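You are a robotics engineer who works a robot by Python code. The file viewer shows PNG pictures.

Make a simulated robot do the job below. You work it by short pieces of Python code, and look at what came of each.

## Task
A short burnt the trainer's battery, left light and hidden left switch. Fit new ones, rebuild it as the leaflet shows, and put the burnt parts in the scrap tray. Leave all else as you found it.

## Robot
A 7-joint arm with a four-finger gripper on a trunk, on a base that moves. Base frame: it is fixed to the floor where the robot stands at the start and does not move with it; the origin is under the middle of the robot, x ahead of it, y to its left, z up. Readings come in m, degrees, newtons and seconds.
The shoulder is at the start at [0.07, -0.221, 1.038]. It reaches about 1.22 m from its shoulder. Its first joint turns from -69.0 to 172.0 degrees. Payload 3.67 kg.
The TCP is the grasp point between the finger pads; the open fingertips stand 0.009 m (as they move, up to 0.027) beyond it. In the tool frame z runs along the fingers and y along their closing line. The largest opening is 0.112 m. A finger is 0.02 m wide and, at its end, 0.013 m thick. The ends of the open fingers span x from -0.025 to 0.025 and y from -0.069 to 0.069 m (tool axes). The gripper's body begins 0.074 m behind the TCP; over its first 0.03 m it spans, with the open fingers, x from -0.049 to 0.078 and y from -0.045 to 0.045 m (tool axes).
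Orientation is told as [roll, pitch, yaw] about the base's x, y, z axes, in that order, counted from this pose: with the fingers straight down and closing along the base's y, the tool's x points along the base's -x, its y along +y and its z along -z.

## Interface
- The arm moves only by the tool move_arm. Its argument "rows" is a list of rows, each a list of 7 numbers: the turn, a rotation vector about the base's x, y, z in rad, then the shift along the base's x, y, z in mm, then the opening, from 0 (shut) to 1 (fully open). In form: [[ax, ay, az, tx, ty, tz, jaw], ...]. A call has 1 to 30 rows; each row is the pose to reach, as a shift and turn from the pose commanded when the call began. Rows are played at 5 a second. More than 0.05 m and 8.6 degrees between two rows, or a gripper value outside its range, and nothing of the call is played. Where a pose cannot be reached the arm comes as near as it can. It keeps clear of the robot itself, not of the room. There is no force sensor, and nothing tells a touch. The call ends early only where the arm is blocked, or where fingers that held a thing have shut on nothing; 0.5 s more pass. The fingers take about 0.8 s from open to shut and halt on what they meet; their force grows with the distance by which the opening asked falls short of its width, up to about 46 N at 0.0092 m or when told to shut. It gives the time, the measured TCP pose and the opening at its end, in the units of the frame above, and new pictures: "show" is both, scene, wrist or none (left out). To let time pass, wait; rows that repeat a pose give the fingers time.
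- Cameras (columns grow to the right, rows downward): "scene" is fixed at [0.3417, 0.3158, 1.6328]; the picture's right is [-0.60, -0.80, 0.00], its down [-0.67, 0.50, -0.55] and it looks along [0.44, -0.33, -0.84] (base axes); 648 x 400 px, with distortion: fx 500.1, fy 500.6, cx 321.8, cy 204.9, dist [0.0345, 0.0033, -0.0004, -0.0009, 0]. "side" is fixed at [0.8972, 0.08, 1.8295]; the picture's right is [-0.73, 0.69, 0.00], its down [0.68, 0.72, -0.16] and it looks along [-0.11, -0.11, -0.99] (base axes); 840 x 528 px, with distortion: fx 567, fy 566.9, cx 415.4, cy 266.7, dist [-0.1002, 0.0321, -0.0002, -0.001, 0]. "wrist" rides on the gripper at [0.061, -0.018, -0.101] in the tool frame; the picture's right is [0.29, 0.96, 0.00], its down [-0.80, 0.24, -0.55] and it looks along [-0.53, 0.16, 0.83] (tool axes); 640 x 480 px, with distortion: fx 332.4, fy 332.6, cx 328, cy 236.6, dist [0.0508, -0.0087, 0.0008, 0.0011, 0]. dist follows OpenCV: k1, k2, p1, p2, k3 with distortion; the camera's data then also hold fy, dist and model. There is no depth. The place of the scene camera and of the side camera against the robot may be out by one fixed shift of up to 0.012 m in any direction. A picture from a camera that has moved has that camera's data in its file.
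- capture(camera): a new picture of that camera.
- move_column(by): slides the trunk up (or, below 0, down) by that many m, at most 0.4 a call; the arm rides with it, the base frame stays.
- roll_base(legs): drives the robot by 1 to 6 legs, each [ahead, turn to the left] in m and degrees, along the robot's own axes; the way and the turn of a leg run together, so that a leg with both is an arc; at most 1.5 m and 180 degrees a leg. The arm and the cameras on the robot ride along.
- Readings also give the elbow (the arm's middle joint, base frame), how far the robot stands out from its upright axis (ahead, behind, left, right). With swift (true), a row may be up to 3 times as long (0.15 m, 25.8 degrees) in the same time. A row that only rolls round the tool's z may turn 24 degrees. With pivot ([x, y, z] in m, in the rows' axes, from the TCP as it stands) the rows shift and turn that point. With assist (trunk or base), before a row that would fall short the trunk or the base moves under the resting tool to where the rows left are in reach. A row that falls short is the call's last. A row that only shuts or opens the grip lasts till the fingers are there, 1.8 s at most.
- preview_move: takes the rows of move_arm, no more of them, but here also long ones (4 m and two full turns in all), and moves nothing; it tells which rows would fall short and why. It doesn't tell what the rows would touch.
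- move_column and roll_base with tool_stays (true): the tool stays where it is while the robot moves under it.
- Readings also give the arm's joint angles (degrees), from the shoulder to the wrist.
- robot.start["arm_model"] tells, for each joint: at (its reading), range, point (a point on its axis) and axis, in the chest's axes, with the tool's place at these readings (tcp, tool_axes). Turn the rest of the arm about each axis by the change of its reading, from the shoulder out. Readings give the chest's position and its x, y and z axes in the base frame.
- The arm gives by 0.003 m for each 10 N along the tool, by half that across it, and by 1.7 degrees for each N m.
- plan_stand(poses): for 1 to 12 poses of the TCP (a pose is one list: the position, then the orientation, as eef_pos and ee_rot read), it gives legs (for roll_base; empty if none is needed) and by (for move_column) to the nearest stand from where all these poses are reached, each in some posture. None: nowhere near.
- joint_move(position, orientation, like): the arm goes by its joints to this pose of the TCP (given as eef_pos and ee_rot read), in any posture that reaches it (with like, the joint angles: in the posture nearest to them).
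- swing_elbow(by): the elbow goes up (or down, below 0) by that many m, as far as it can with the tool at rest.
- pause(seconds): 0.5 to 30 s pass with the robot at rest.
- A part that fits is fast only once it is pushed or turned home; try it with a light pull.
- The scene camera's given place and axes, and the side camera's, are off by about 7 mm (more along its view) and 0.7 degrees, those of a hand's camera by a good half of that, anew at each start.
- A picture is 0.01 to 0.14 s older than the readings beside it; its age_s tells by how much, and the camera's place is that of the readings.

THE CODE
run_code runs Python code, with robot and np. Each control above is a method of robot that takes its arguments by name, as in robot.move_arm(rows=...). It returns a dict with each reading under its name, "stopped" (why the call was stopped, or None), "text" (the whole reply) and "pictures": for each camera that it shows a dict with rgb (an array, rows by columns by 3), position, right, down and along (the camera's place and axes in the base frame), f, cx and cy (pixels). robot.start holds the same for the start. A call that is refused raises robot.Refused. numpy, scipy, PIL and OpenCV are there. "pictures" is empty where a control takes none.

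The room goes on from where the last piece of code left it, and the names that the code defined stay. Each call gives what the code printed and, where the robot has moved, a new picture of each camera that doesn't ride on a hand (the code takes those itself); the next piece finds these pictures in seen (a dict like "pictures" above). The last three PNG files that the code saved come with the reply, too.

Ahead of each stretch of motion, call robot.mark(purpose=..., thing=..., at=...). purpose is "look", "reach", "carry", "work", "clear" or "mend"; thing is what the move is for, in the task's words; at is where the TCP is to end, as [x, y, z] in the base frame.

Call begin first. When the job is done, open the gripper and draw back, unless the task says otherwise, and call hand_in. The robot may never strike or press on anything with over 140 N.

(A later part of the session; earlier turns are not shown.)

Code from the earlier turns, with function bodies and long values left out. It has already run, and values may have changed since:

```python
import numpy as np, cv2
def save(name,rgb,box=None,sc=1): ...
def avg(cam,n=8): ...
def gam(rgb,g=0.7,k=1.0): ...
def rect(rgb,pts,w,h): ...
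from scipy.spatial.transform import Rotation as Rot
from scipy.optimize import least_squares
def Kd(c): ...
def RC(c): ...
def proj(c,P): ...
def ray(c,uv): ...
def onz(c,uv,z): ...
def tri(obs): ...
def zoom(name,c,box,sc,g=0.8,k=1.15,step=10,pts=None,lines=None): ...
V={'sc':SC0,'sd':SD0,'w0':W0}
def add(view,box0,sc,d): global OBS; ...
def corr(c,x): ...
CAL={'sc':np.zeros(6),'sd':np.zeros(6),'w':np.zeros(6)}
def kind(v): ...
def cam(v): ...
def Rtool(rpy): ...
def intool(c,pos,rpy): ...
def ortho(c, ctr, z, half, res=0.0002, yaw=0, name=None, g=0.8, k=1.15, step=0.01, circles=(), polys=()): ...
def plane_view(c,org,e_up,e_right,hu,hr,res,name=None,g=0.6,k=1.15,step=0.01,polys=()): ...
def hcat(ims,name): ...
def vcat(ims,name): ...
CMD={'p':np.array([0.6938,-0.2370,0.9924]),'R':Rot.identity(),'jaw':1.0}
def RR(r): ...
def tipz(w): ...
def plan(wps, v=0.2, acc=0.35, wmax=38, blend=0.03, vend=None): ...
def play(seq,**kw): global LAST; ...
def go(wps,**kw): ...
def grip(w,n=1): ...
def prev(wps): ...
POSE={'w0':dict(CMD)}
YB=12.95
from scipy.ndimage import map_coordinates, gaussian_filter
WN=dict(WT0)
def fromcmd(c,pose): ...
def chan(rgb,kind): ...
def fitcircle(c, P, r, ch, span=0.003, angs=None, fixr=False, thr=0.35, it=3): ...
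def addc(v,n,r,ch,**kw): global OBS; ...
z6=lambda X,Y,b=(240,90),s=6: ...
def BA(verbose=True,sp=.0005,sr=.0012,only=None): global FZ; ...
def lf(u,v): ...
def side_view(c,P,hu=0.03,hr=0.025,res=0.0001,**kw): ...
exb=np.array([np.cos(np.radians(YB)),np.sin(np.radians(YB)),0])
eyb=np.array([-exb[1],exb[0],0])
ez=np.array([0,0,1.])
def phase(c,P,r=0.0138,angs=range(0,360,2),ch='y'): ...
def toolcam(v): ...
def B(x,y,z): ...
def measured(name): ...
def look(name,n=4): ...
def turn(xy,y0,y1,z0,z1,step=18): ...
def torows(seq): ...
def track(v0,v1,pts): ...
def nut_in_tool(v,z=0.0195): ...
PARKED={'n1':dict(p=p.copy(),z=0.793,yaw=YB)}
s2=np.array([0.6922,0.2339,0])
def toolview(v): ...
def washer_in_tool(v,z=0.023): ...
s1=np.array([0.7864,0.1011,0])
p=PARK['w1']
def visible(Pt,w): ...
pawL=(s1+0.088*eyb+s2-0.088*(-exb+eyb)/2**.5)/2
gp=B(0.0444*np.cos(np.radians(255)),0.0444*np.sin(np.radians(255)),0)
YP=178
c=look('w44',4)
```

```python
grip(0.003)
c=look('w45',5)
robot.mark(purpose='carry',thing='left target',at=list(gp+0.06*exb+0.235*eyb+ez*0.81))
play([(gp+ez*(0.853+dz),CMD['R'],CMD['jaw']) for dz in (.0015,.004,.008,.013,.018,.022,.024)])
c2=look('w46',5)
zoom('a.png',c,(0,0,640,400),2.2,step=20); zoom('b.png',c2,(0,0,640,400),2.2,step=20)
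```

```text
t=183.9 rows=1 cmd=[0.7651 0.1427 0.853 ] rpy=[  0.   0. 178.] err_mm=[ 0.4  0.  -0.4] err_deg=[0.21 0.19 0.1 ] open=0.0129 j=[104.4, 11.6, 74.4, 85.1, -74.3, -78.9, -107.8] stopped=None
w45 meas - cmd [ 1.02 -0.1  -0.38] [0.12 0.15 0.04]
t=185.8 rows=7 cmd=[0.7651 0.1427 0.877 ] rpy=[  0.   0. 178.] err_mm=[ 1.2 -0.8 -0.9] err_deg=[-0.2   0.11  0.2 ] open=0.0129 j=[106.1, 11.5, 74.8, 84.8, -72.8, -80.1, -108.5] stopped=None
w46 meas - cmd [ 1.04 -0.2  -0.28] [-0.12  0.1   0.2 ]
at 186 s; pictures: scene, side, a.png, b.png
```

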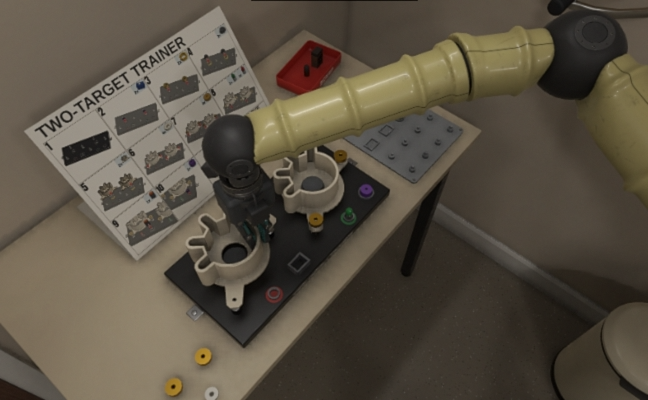

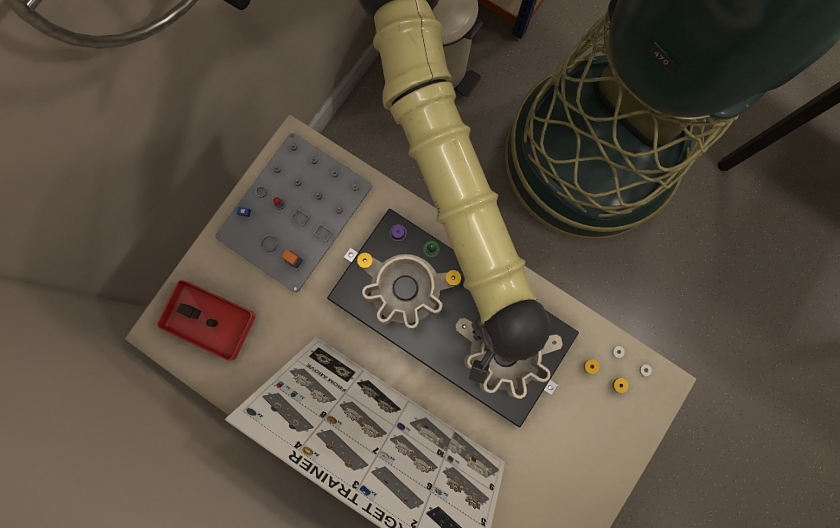

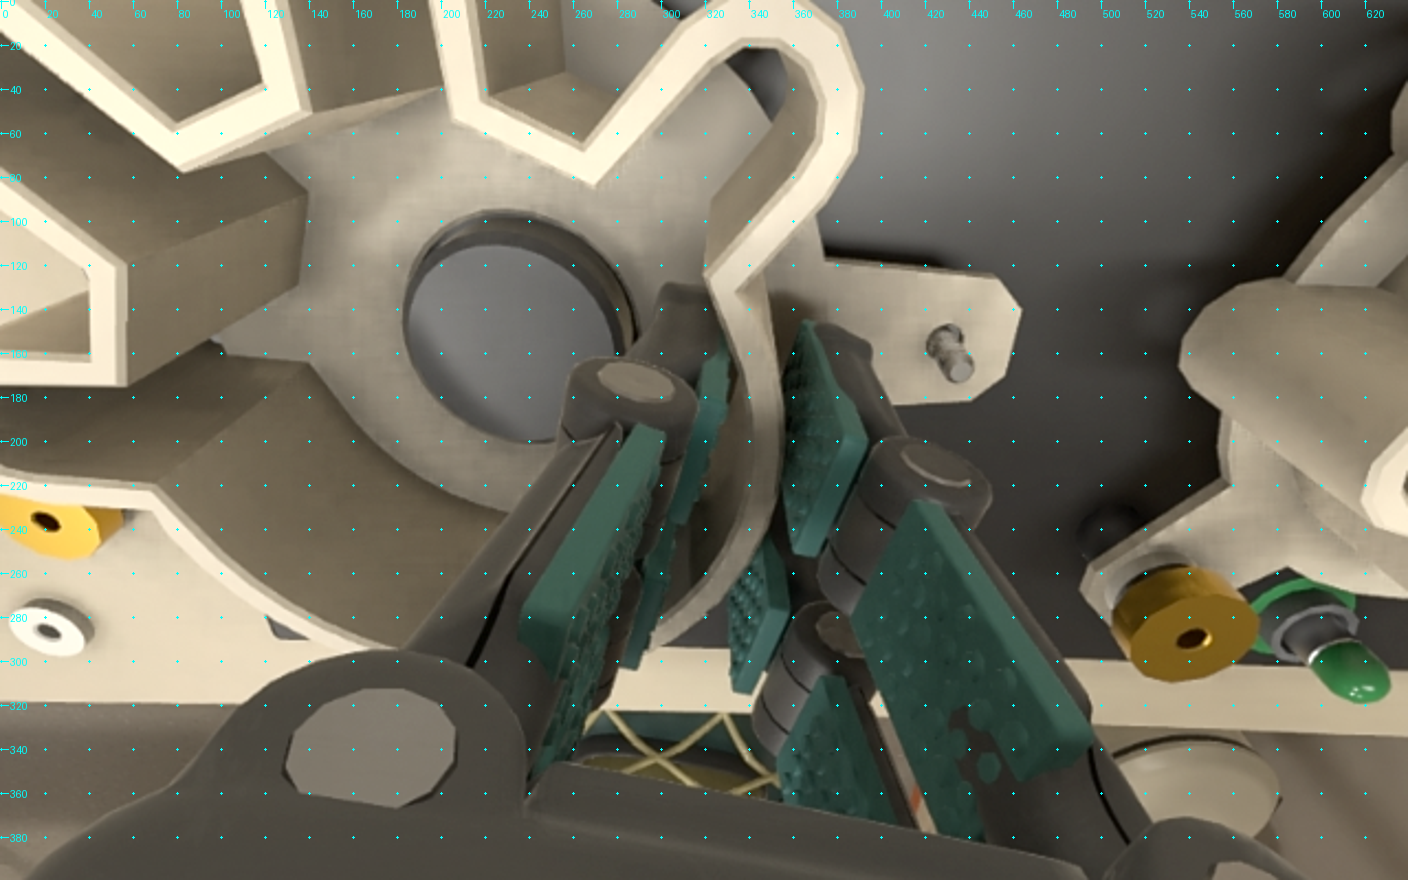

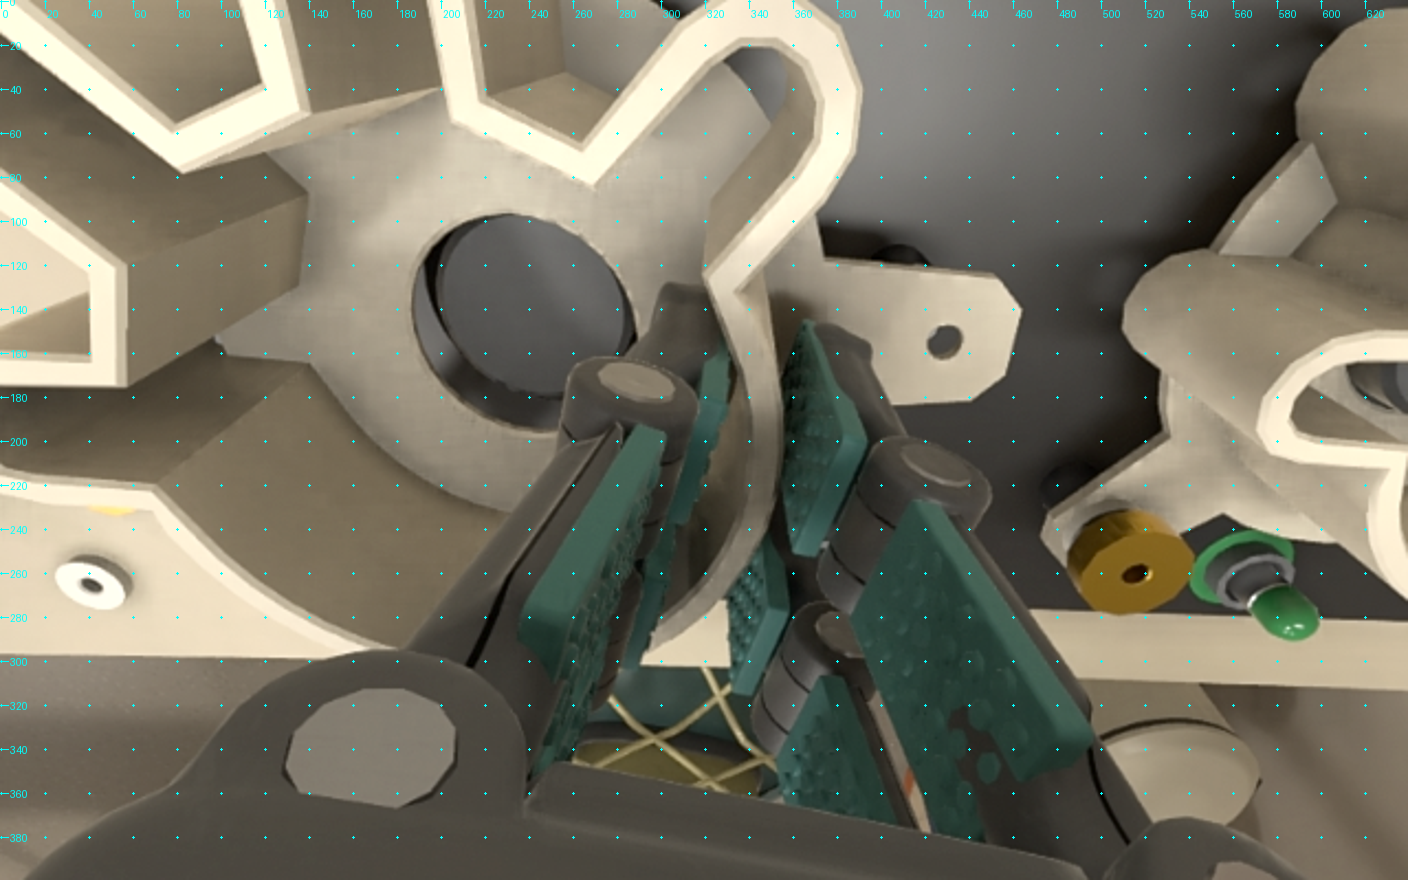

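```python
PP=[(83,71,.856),(143,46,.856),(207,49,.856),(271,81,.856),(322,124,.856),(55,169,.856),(56,113,.856),(67,215,.856),(269,62,.856),(140,82,.8065),(134,125,.8065),(139,160,.8065),(453,126,.8065),(463,142,.8065),(457,172,.8065),(440,183,.8065)]
def relpose(v0,v1,pts,init=None,show=False,win=15):
    # rigid motion (in the z-up tool frame) of the points pts=(u,v,z_world in v0) between two wrist views
    g0=cv2.cvtColor(V[v0]['rgb'],cv2.COLOR_RGB2GRAY); g1=cv2.cvtColor(V[v1]['rgb'],cv2.COLOR_RGB2GRAY)
    def grad(g):
        g=gaussian_filter(g.astype(np.float32),0.9); return np.sqrt(np.hypot(*np.gradient(g))).astype(np.float32)
    G0,G1=grad(g0),grad(g1); t0=toolview(v0); zt=POSE[v0]['m']['p'][2]
    P=np.array([onz(t0,np.array(p[:2],float),p[2]-zt) for p in pts]); U=[];W=[];h=win//2;S_=12
    for (u,v,z) in pts:
        T=G0[v-h:v+h+1,u-h:u+h+1]; v0_=max(v-h-S_,0);u0_=max(u-h-S_,0); I=G1[v0_:v+h+1+S_,u0_:u+h+1+S_]
        m=cv2.matchTemplate(I,T,cv2.TM_CCOEFF_NORMED); j,i=np.unravel_index(m[1:-1,1:-1].argmax(),m[1:-1,1:-1].shape); j+=1;i+=1
        sub=lambda a,b,c:0.5*(a-c)/(a-2*b+c-1e-9)
        U.append((u0_+h+i+sub(*m[j,i-1:i+2]),v0_+h+j+sub(*m[j-1:j+2,i]))); W.append(m[j,i])
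    U=np.array(U);W=np.array(W);ok=W>0.6
    o=least_squares(lambda x:((proj(t0,Rot.from_rotvec(x[3:]).apply(P)+x[:3])-U)[ok]/.3).ravel(),np.zeros(6),x_scale=.001,loss='soft_l1')
    if show: print(np.round(W,2),np.round(o.fun*.3,1))
    print(v0,'->',v1,'shift mm',np.round(o.x[:3]*1000,2),'turn deg',np.round(np.degrees(o.x[3:]),2),'n',ok.sum(),'cost',round(o.cost,1))
    return o.x
x45=relpose('w44','w45',PP,show=True); x46=relpose('w44','w46',PP)
```

```text
[0.98 0.95 0.96 0.91 0.88 0.96 0.97 0.98 0.96 0.91 0.92 0.97 0.98 0.96 0.98 0.96] [ 0.5  0.  -0.1  0.1 -0.   0.1  0.1 -0.1 -0.1  0.   0.2  0.3 -0.3 -0.3 -0.3 -0.1  0.1 -0.  -0.2  0.1  0.4 -0.  -0.1 -0.1 -0.7 -0.5  0.2  0.3 -0.1  0.1  0.7
 -0.2]
w44 -> w45 shift mm [0.21 0.19 0.19] turn deg [0.16 0.02 1.1 ] n 16 cost 9.3
w44 -> w46 shift mm [0.22 0.08 0.13] turn deg [0.23 0.05 1.21] n 16 cost 6.4
at 186 s; pictures: none, as the robot has not moved
```

```python
pp=gp+0.06*exb+0.235*eyb
go([(gp+ez*0.915,YP,None),(pp+ez*0.915,YP,None),(pp+ez*0.825,YP,None)],v=0.18,acc=0.25,blend=0.03)
go([(pp+ez*0.8092,YP,None)],v=0.04,acc=0.1)
c=look('w47',3); relpose('w46','w47',PP)
q=avg('side',8); q2=avg('scene',8)
zoom('a.png',q,(440,290,700,480),5)
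zoom('b.png',c,(0,0,640,400),2.2,step=20)
```

```text
t=188.9 rows=14 cmd=[0.771  0.3851 0.825 ] rpy=[  0.   0. 178.] err_mm=[-0.2 -0.   0.3] err_deg=[-0.2   0.01  0.1 ] open=0.0129 j=[99.3, -16.5, 74.9, 53.1, -72.0, -81.6, -111.0] stopped=None
t=190.1 rows=4 cmd=[0.771  0.3851 0.8092] rpy=[  0.   0. 178.] err_mm=[0.7 0.5 1.1] err_deg=[-0.2   0.01  0.1 ] open=0.0129 j=[98.5, -16.7, 73.9, 53.1, -72.1, -80.5, -111.1] stopped=None
w47 meas - cmd [1.41 0.   1.49] [-0.06  0.05  0.06]
w46 -> w47 shift mm [ 0.06  0.05 -0.08] turn deg [-0.08 -0.   -0.03] n 16 cost 57.1
at 190 s; pictures: scene, side, a.png, b.png
```

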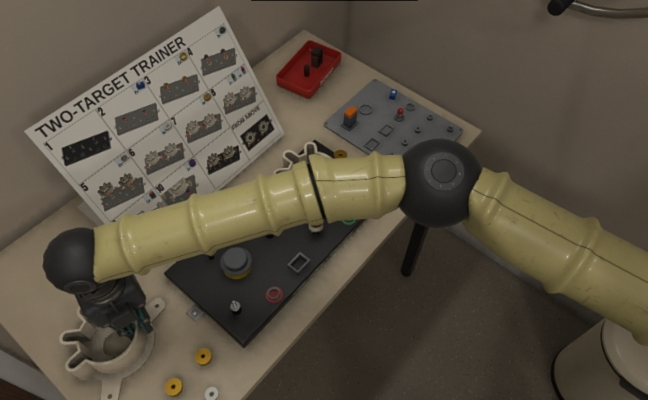

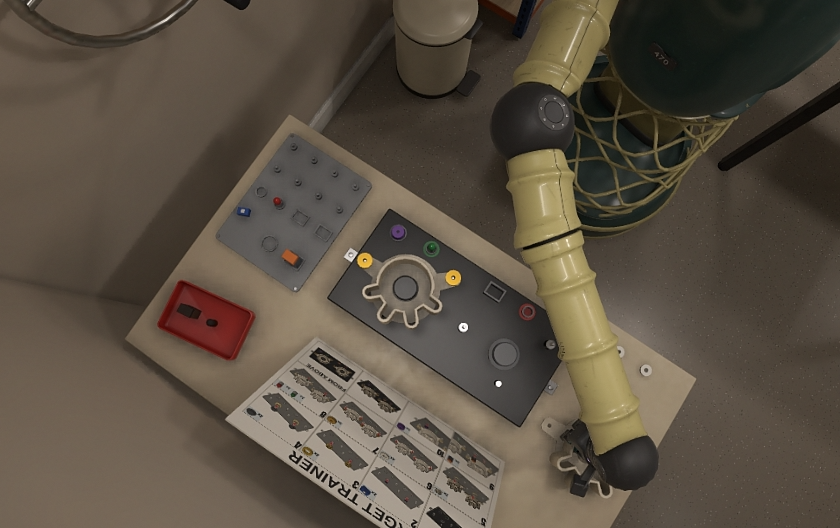

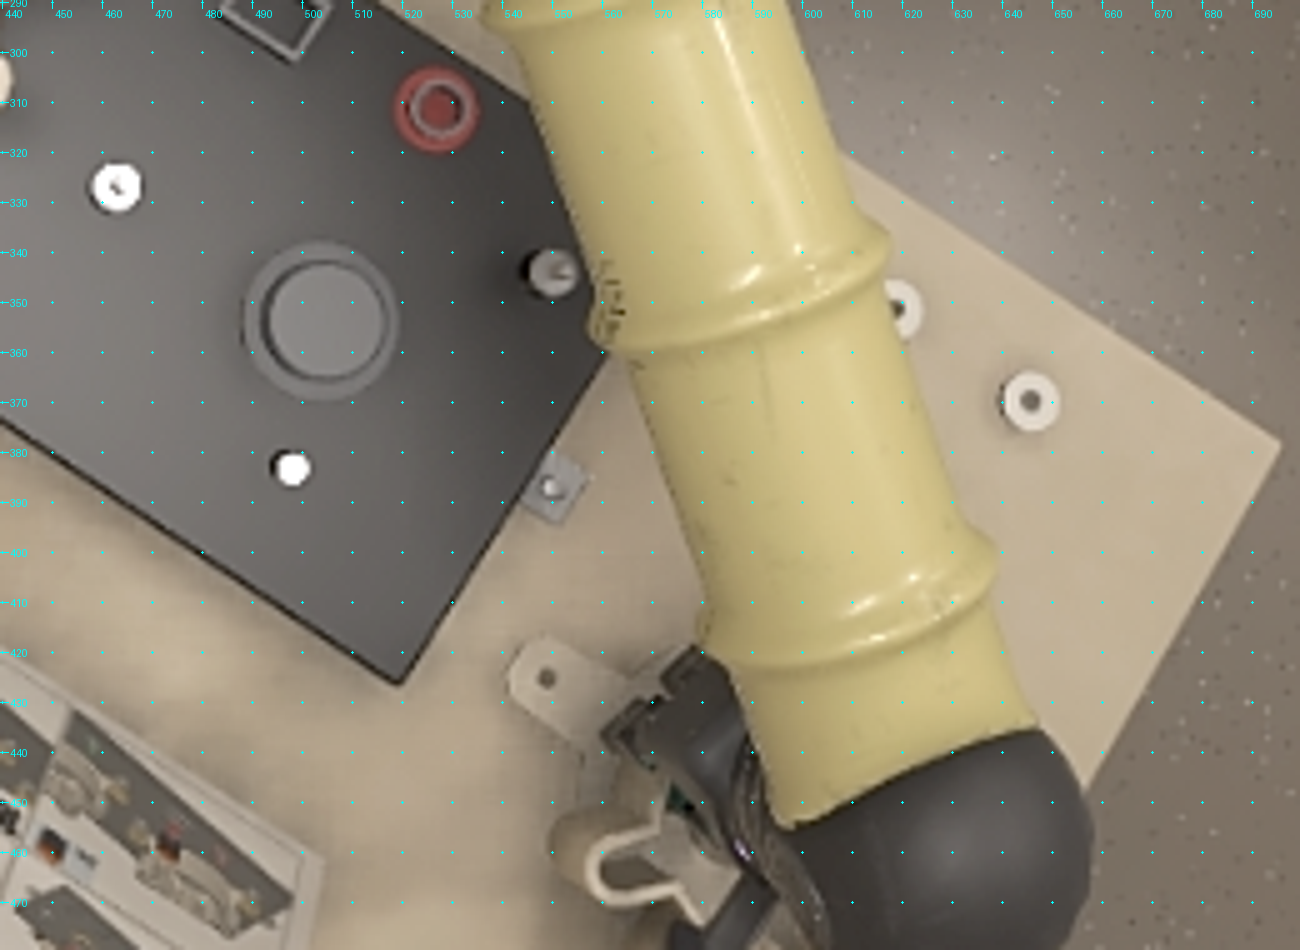

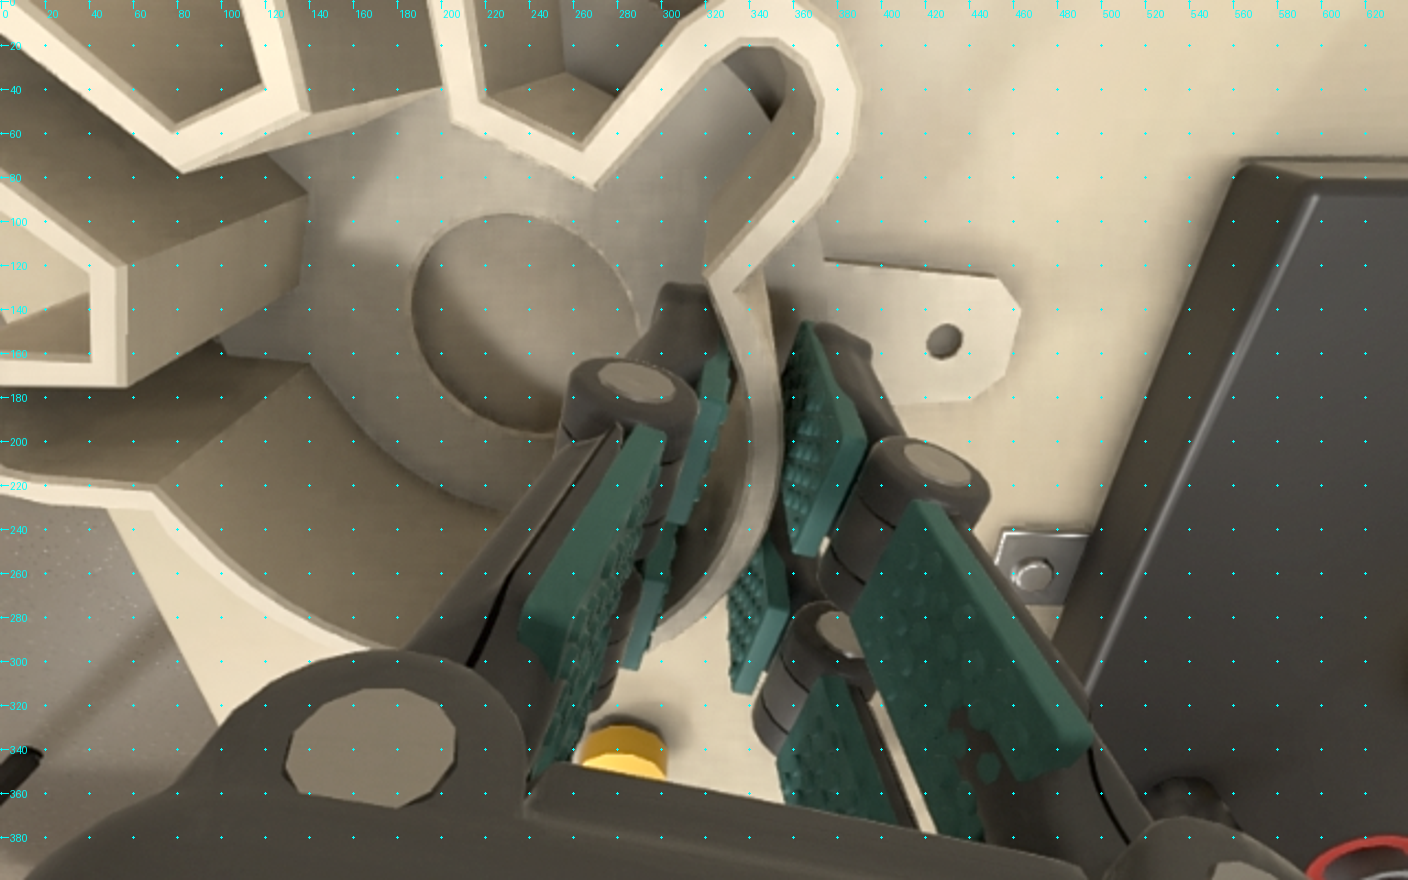

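```python
robot.mark(purpose='clear',thing='left target',at=list(pp+ez*0.87))
play([(pp+ez*0.810,CMD['R'],0.028/0.112)]*2)
c=look('w48',3); relpose('w46','w48',PP)
PARKED['paw']=dict(p=pp.copy(),z=0.8105,yaw=YP)
def fixed(n,k=8):
    q=cam({'side':'sd','scene':'sc'}[n]); q['rgb']=avg(n,k)['rgb']; return q
q=fixed('side'); q2=fixed('scene')
zoom('a.png',q2,(205,232,275,322),11,g=0.6)
ortho(q,pawL,0.802,(0.125,0.15),0.00022,YB,'b.png',circles=[(0,0,.0275),(0,0,.021)])
```

```text
t=190.8 rows=2 cmd=[0.771  0.3851 0.81  ] rpy=[  0.   0. 178.] err_mm=[0.6 0.1 0.6] err_deg=[-0.1  0.1  0.1] open=0.0285 j=[98.6, -16.6, 73.9, 53.1, -72.0, -80.5, -111.1] stopped=None
w48 meas - cmd [ 1.31 -0.36  0.96] [-0.02  0.11  0.07]
w46 -> w48 shift mm [ 0.11  0.48 -1.29] turn deg [-0.48 -0.15 -0.15] n 16 cost 121.8
at 191 s; pictures: scene, side, a.png, b.png
```

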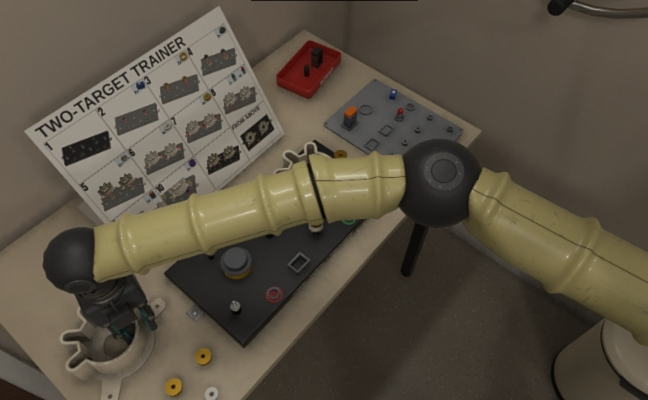

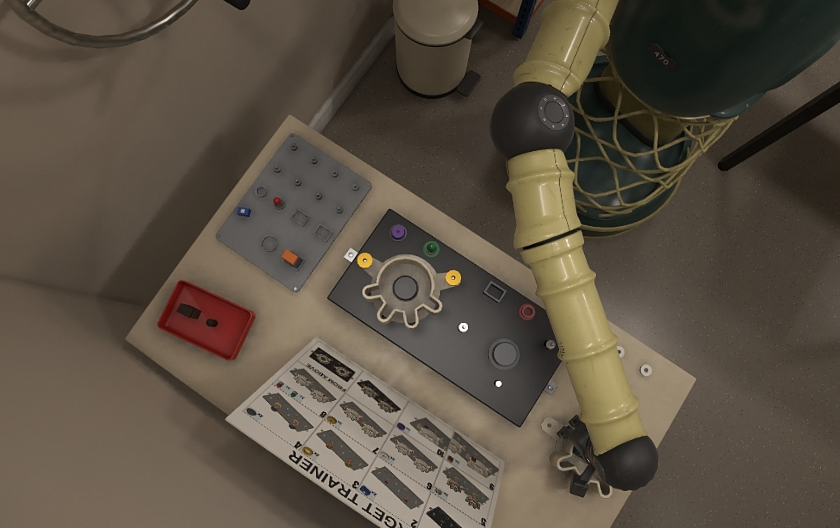

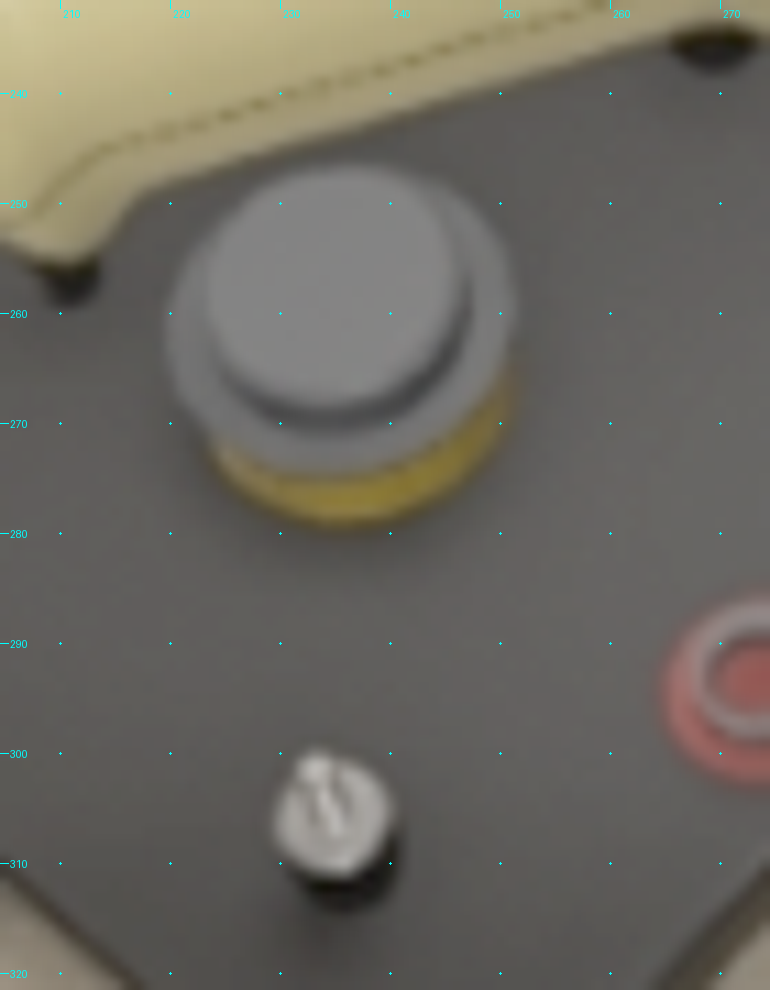

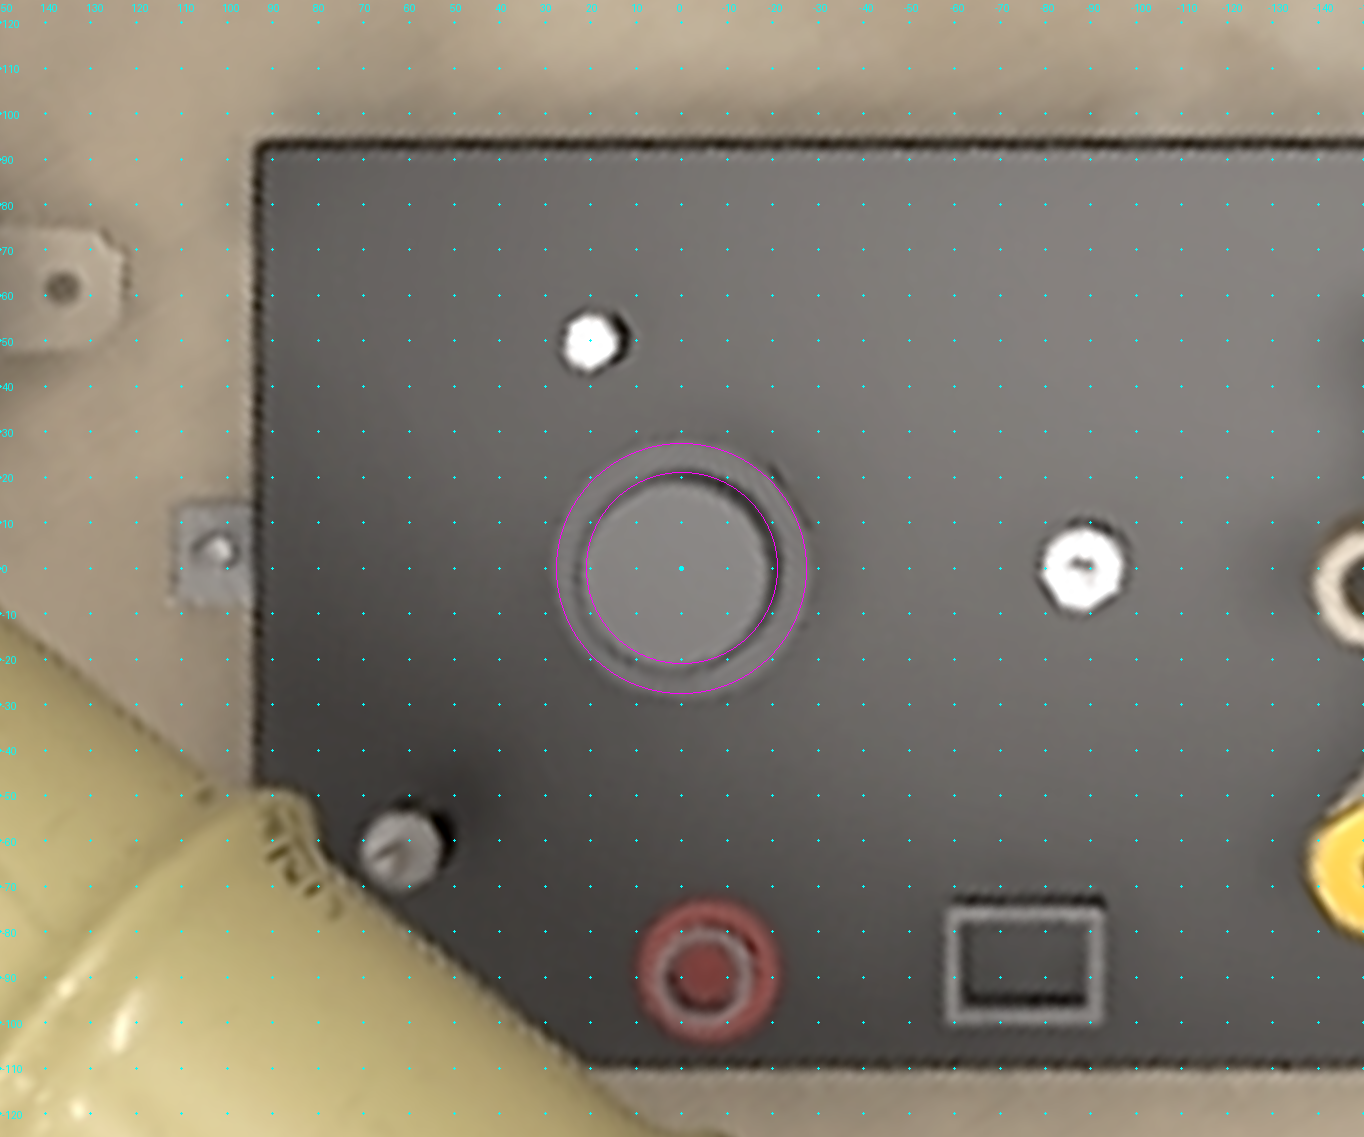

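```python
go([(pp+ez*0.845,YP,None)],v=0.12,acc=0.3)
robot.mark(purpose='reach',thing='cap over the left switch',at=list(pawL+ez*0.831))
go([(pp+ez*0.885,YP,None),(pawL+ez*0.89,YP,0.056),(pawL+ez*0.858,YP,0.056)],v=0.2,blend=0.03)
c=look('w49',5)
zoom('b.png',c,(0,0,640,400),2.2,step=20)
hcat([ortho(c,pawL,z,0.04,0.00012,YP,circles=[(0,0,r)],step=0.005,g=0.6) for z,r in((0.8135,.021),(0.802,.028))],'a.png')
```

```text
t=191.9 rows=4 cmd=[0.771  0.3851 0.845 ] rpy=[  0.   0. 178.] err_mm=[ 0.6 -0.   0.2] err_deg=[-0.1  0.1  0.1] open=0.0285 j=[100.4, -16.5, 75.6, 52.9, -71.3, -82.6, -111.3] stopped=None
t=194.4 rows=10 cmd=[0.7667 0.187  0.858 ] rpy=[  0.   0. 178.] err_mm=[ 0.4 -1.   1. ] err_deg=[-0.2  -0.09  0.1 ] open=0.0558 j=[104.4, 6.8, 74.6, 81.0, -73.6, -79.4, -107.5] stopped=None
w49 meas - cmd [ 0.94 -0.9   1.29] [-0.13 -0.06  0.14]
at 194 s; pictures: scene, side, b.png, a.png
```

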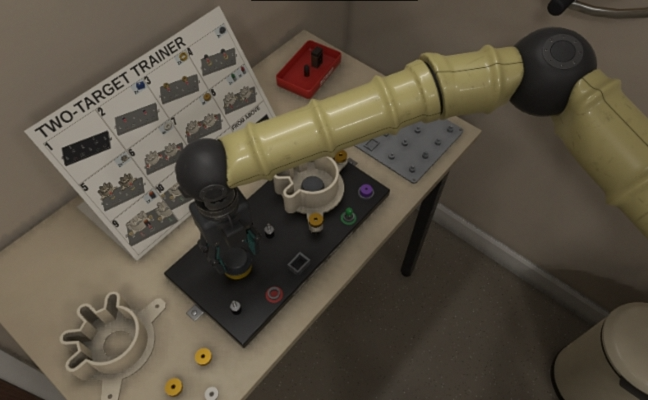

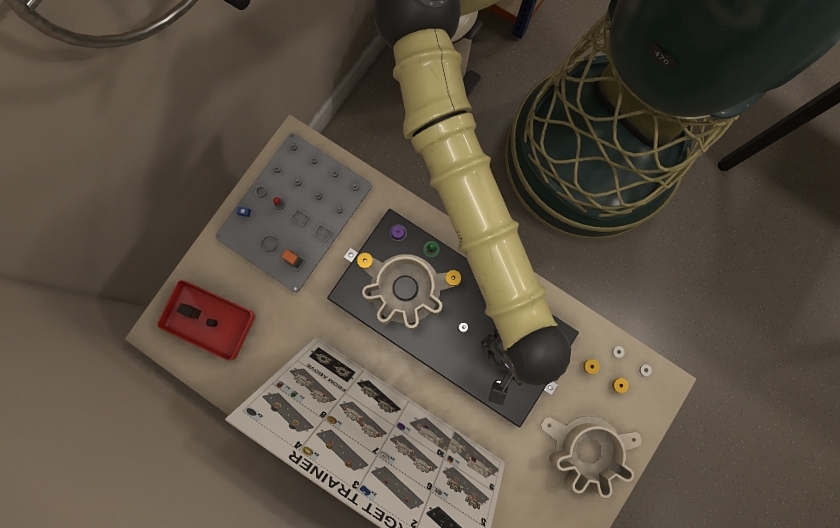

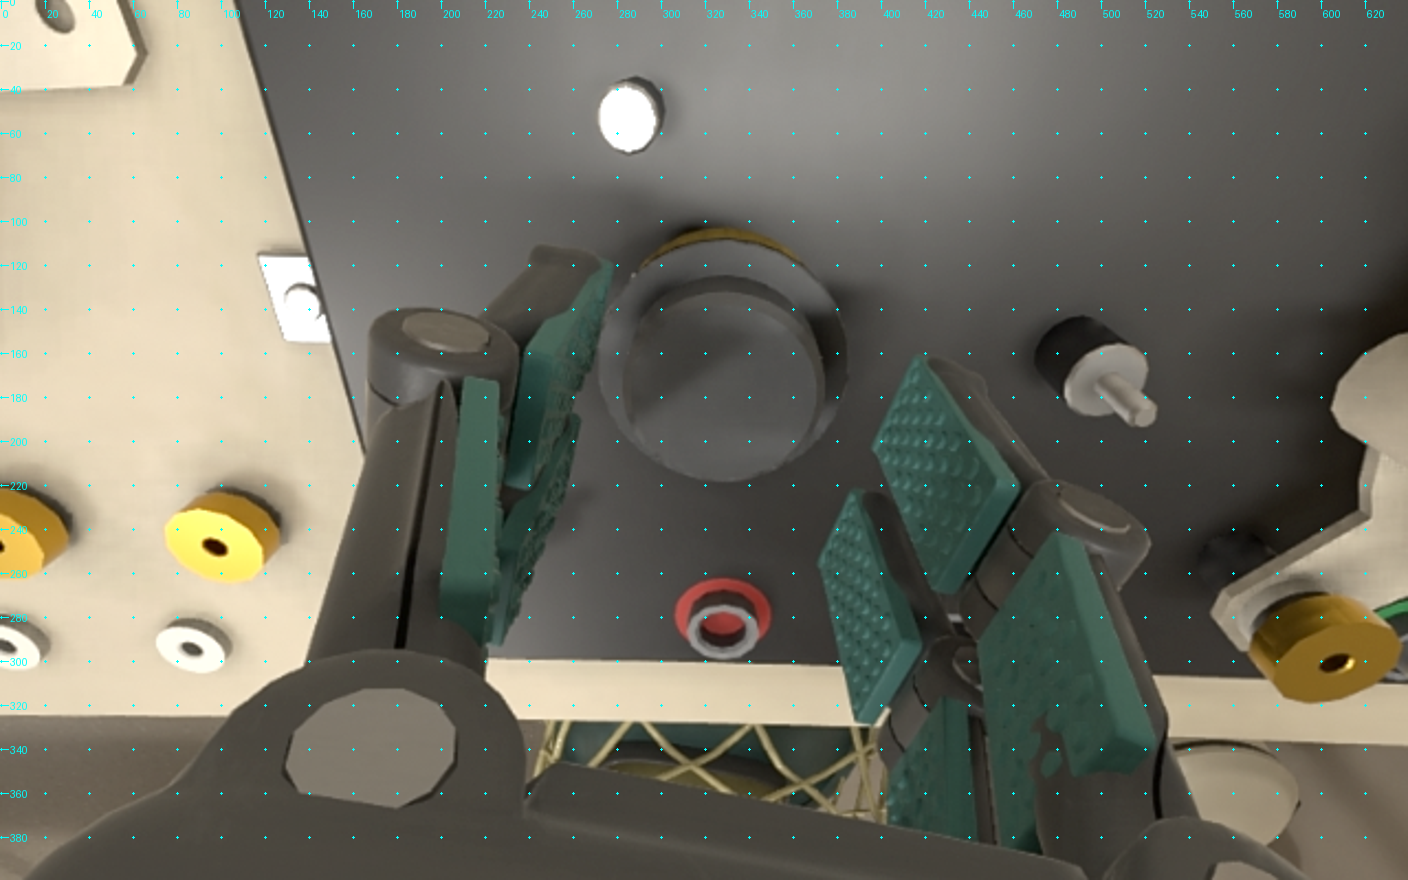

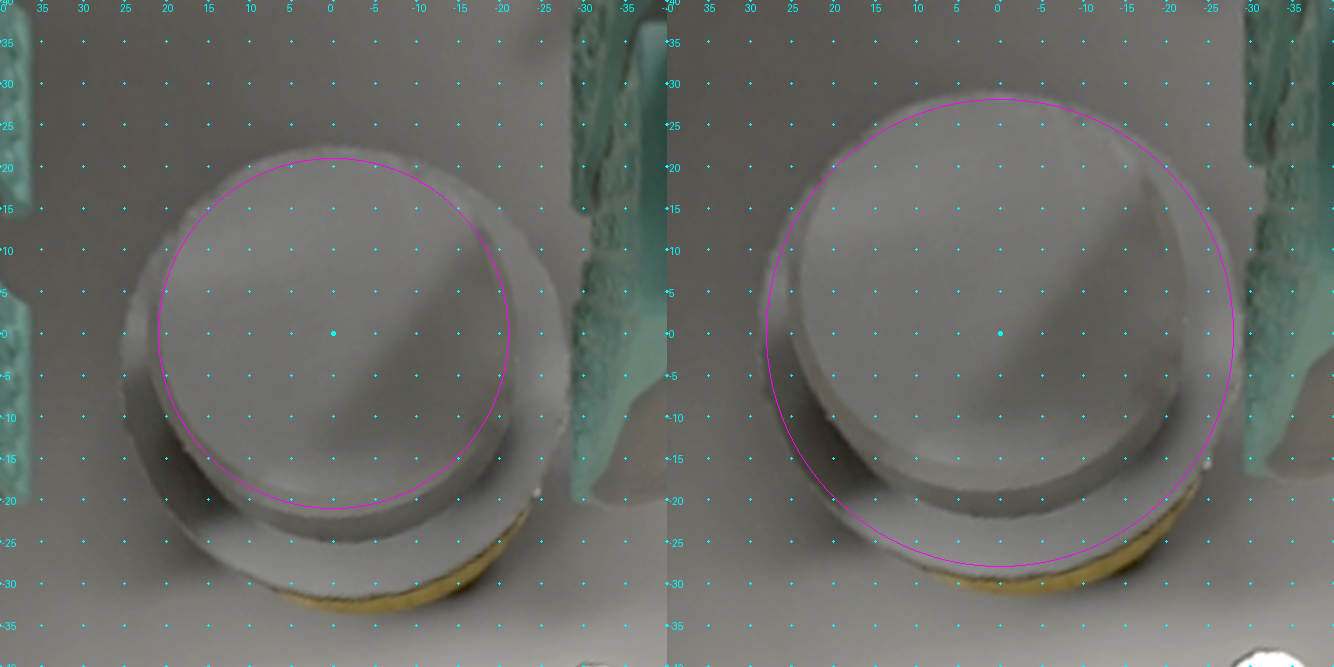

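```python
go([(pawL+ez*0.831,YP,None)],v=0.07,acc=0.15)
c0=look('w50',4)
grip(0.039)
c=look('w51',4)
pc=B(0.056,-0.072,0)
robot.mark(purpose='carry',thing='cap over the left switch',at=list(pc+ez*0.815))
play([(pawL+ez*(0.831+dz),CMD['R'],CMD['jaw']) for dz in (.002,.006,.013,.024,.034,.04)])
c2=look('w52',4)
hcat([zoom(None,q,(240,90,420,280),2.8,g=0.6) for q in (c0,c,c2)],'a.png')
zoom('b.png',fixed('scene'),(195,212,285,302),10,g=0.6)
```

```text
t=195.7 rows=5 cmd=[0.7667 0.187  0.831 ] rpy=[  0.   0. 178.] err_mm=[-0.5  0.5  0.3] err_deg=[-0.2  -0.09  0.2 ] open=0.0558 j=[102.8, 6.7, 74.0, 81.1, -75.1, -78.1, -107.0] stopped=None
w50 meas - cmd [0.21 0.37 0.43] [-0.14 -0.08  0.2 ]
t=196.3 rows=1 cmd=[0.7667 0.187  0.831 ] rpy=[  0.   0. 178.] err_mm=[-0.3  0.5  0.1] err_deg=[-0.2  -0.09  0.2 ] open=0.0427 j=[102.8, 6.7, 74.0, 81.1, -75.1, -78.1, -107.1] stopped=None
w51 meas - cmd [0.41 0.32 0.23] [-0.13 -0.07  0.2 ]
t=198.0 rows=6 cmd=[0.7667 0.187  0.871 ] rpy=[  0.   0. 178.] err_mm=[-0.6 -0.8 -0.6] err_deg=[-0.1 -0.1  0.2] open=0.0427 j=[105.0, 6.9, 75.4, 80.8, -73.2, -80.4, -107.6] stopped=None
w52 meas - cmd [-0.41 -0.28 -0.52] [-0.09 -0.05  0.18]
at 198 s; pictures: scene, side, a.png, b.png
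```

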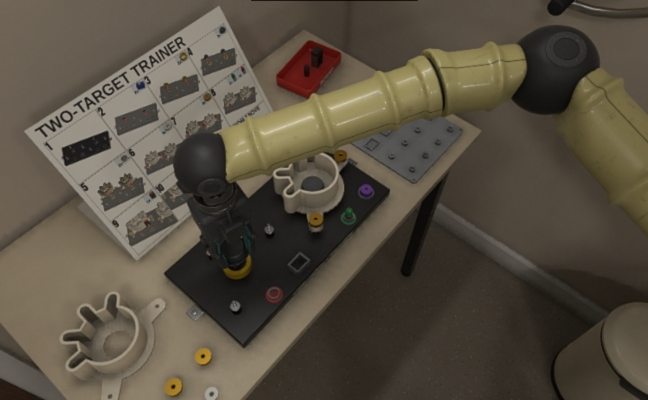

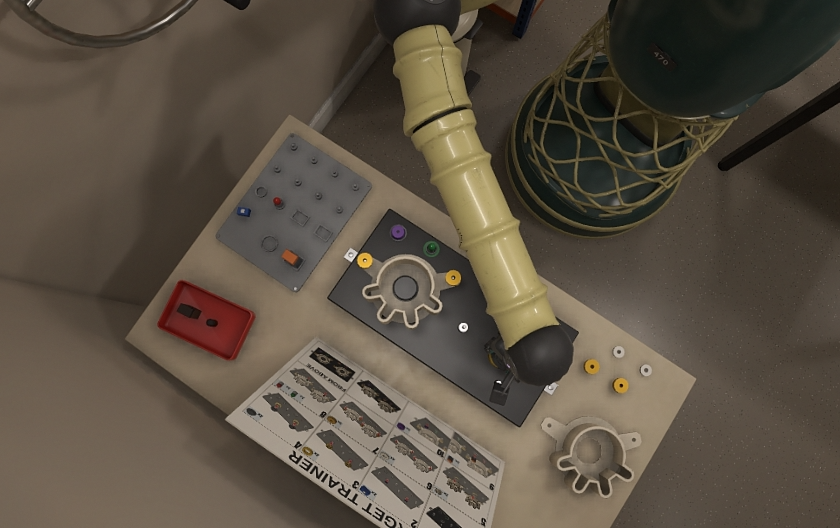

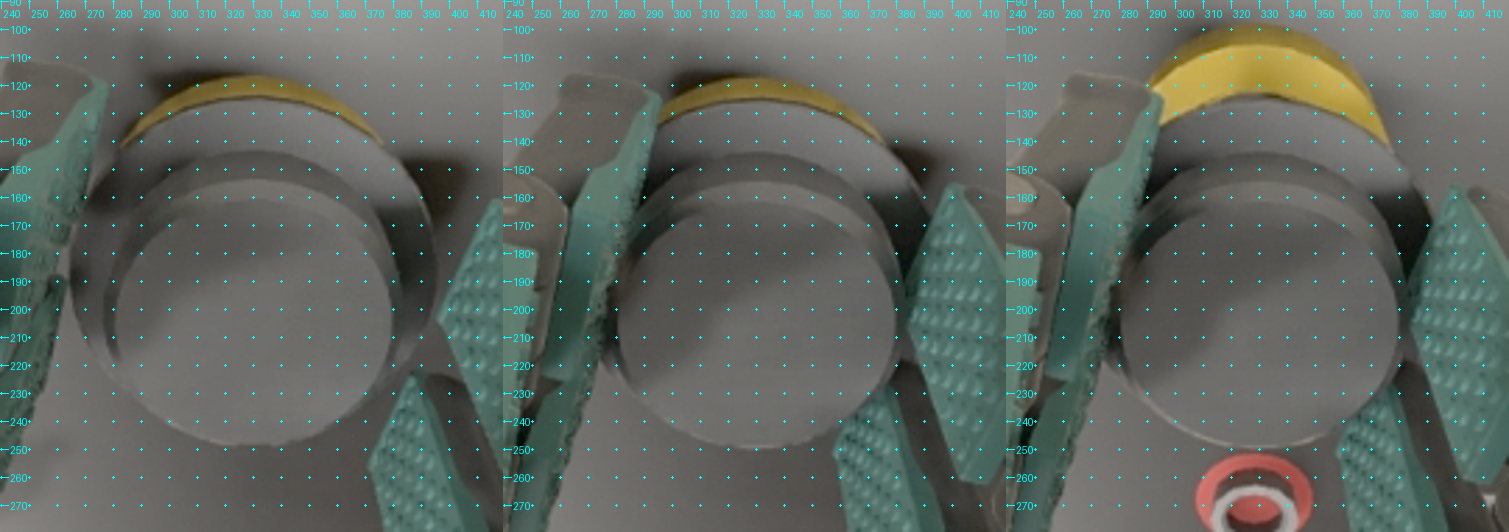

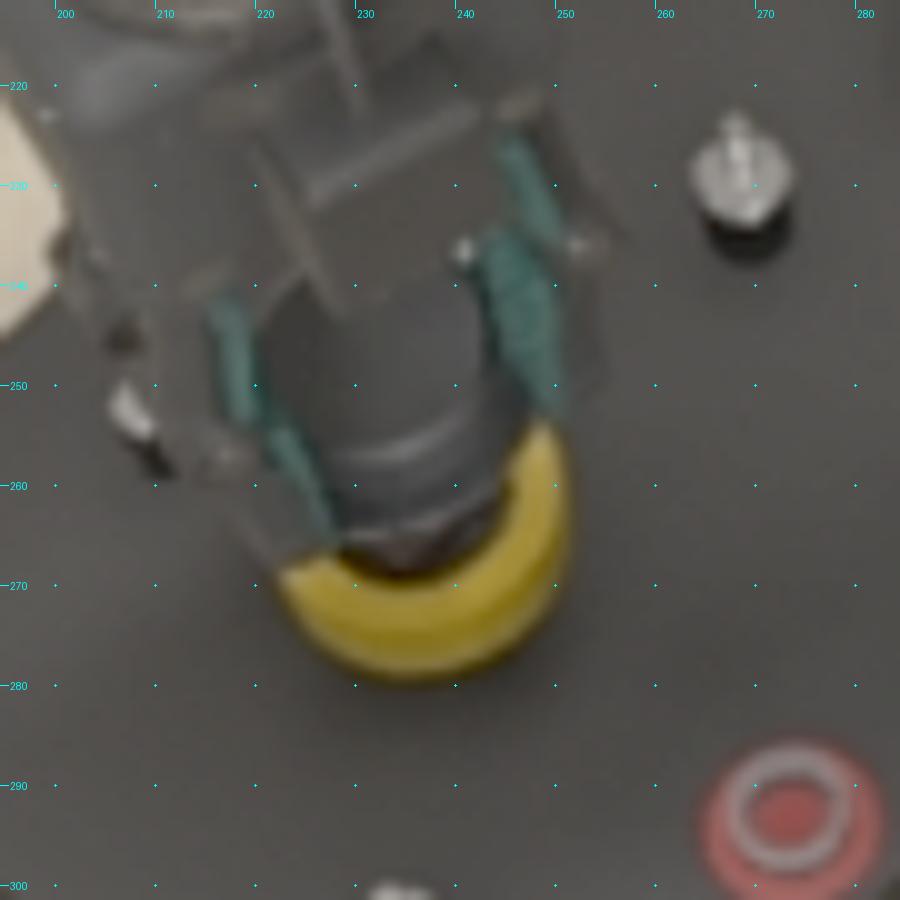

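```python
go([(pc+ez*0.868,YP,None),(pc+ez*0.826,YP,None)],v=0.15,acc=0.25,blend=0.02)
go([(pc+ez*0.8135,YP,None)],v=0.04,acc=0.1)
c=look('w53',4)
zoom('b.png',c,(0,0,640,400),2.2,step=20)
ortho(fixed('side'),pawL,0.797,0.05,0.0001,YB,'a.png',step=0.005,g=0.6)
```

```text
t=200.0 rows=8 cmd=[0.8374 0.1294 0.826 ] rpy=[  0.   0. 178.] err_mm=[ 0.4 -0.9  0.4] err_deg=[-0.2  -0.09  0.2 ] open=0.0427 j=[101.2, 9.2, 73.4, 73.9, -75.2, -79.3, -116.5] stopped=None
t=201.0 rows=4 cmd=[0.8374 0.1294 0.8135] rpy=[  0.   0. 178.] err_mm=[0.3 0.5 1.3] err_deg=[-0.11 -0.2   0.1 ] open=0.0427 j=[100.7, 9.1, 72.7, 73.9, -75.4, -78.3, -116.4] stopped=None
w53 meas - cmd [-0.03  0.28  1.05] [-0.09 -0.11  0.1 ]
at 201 s; pictures: scene, side, b.png, a.png
```

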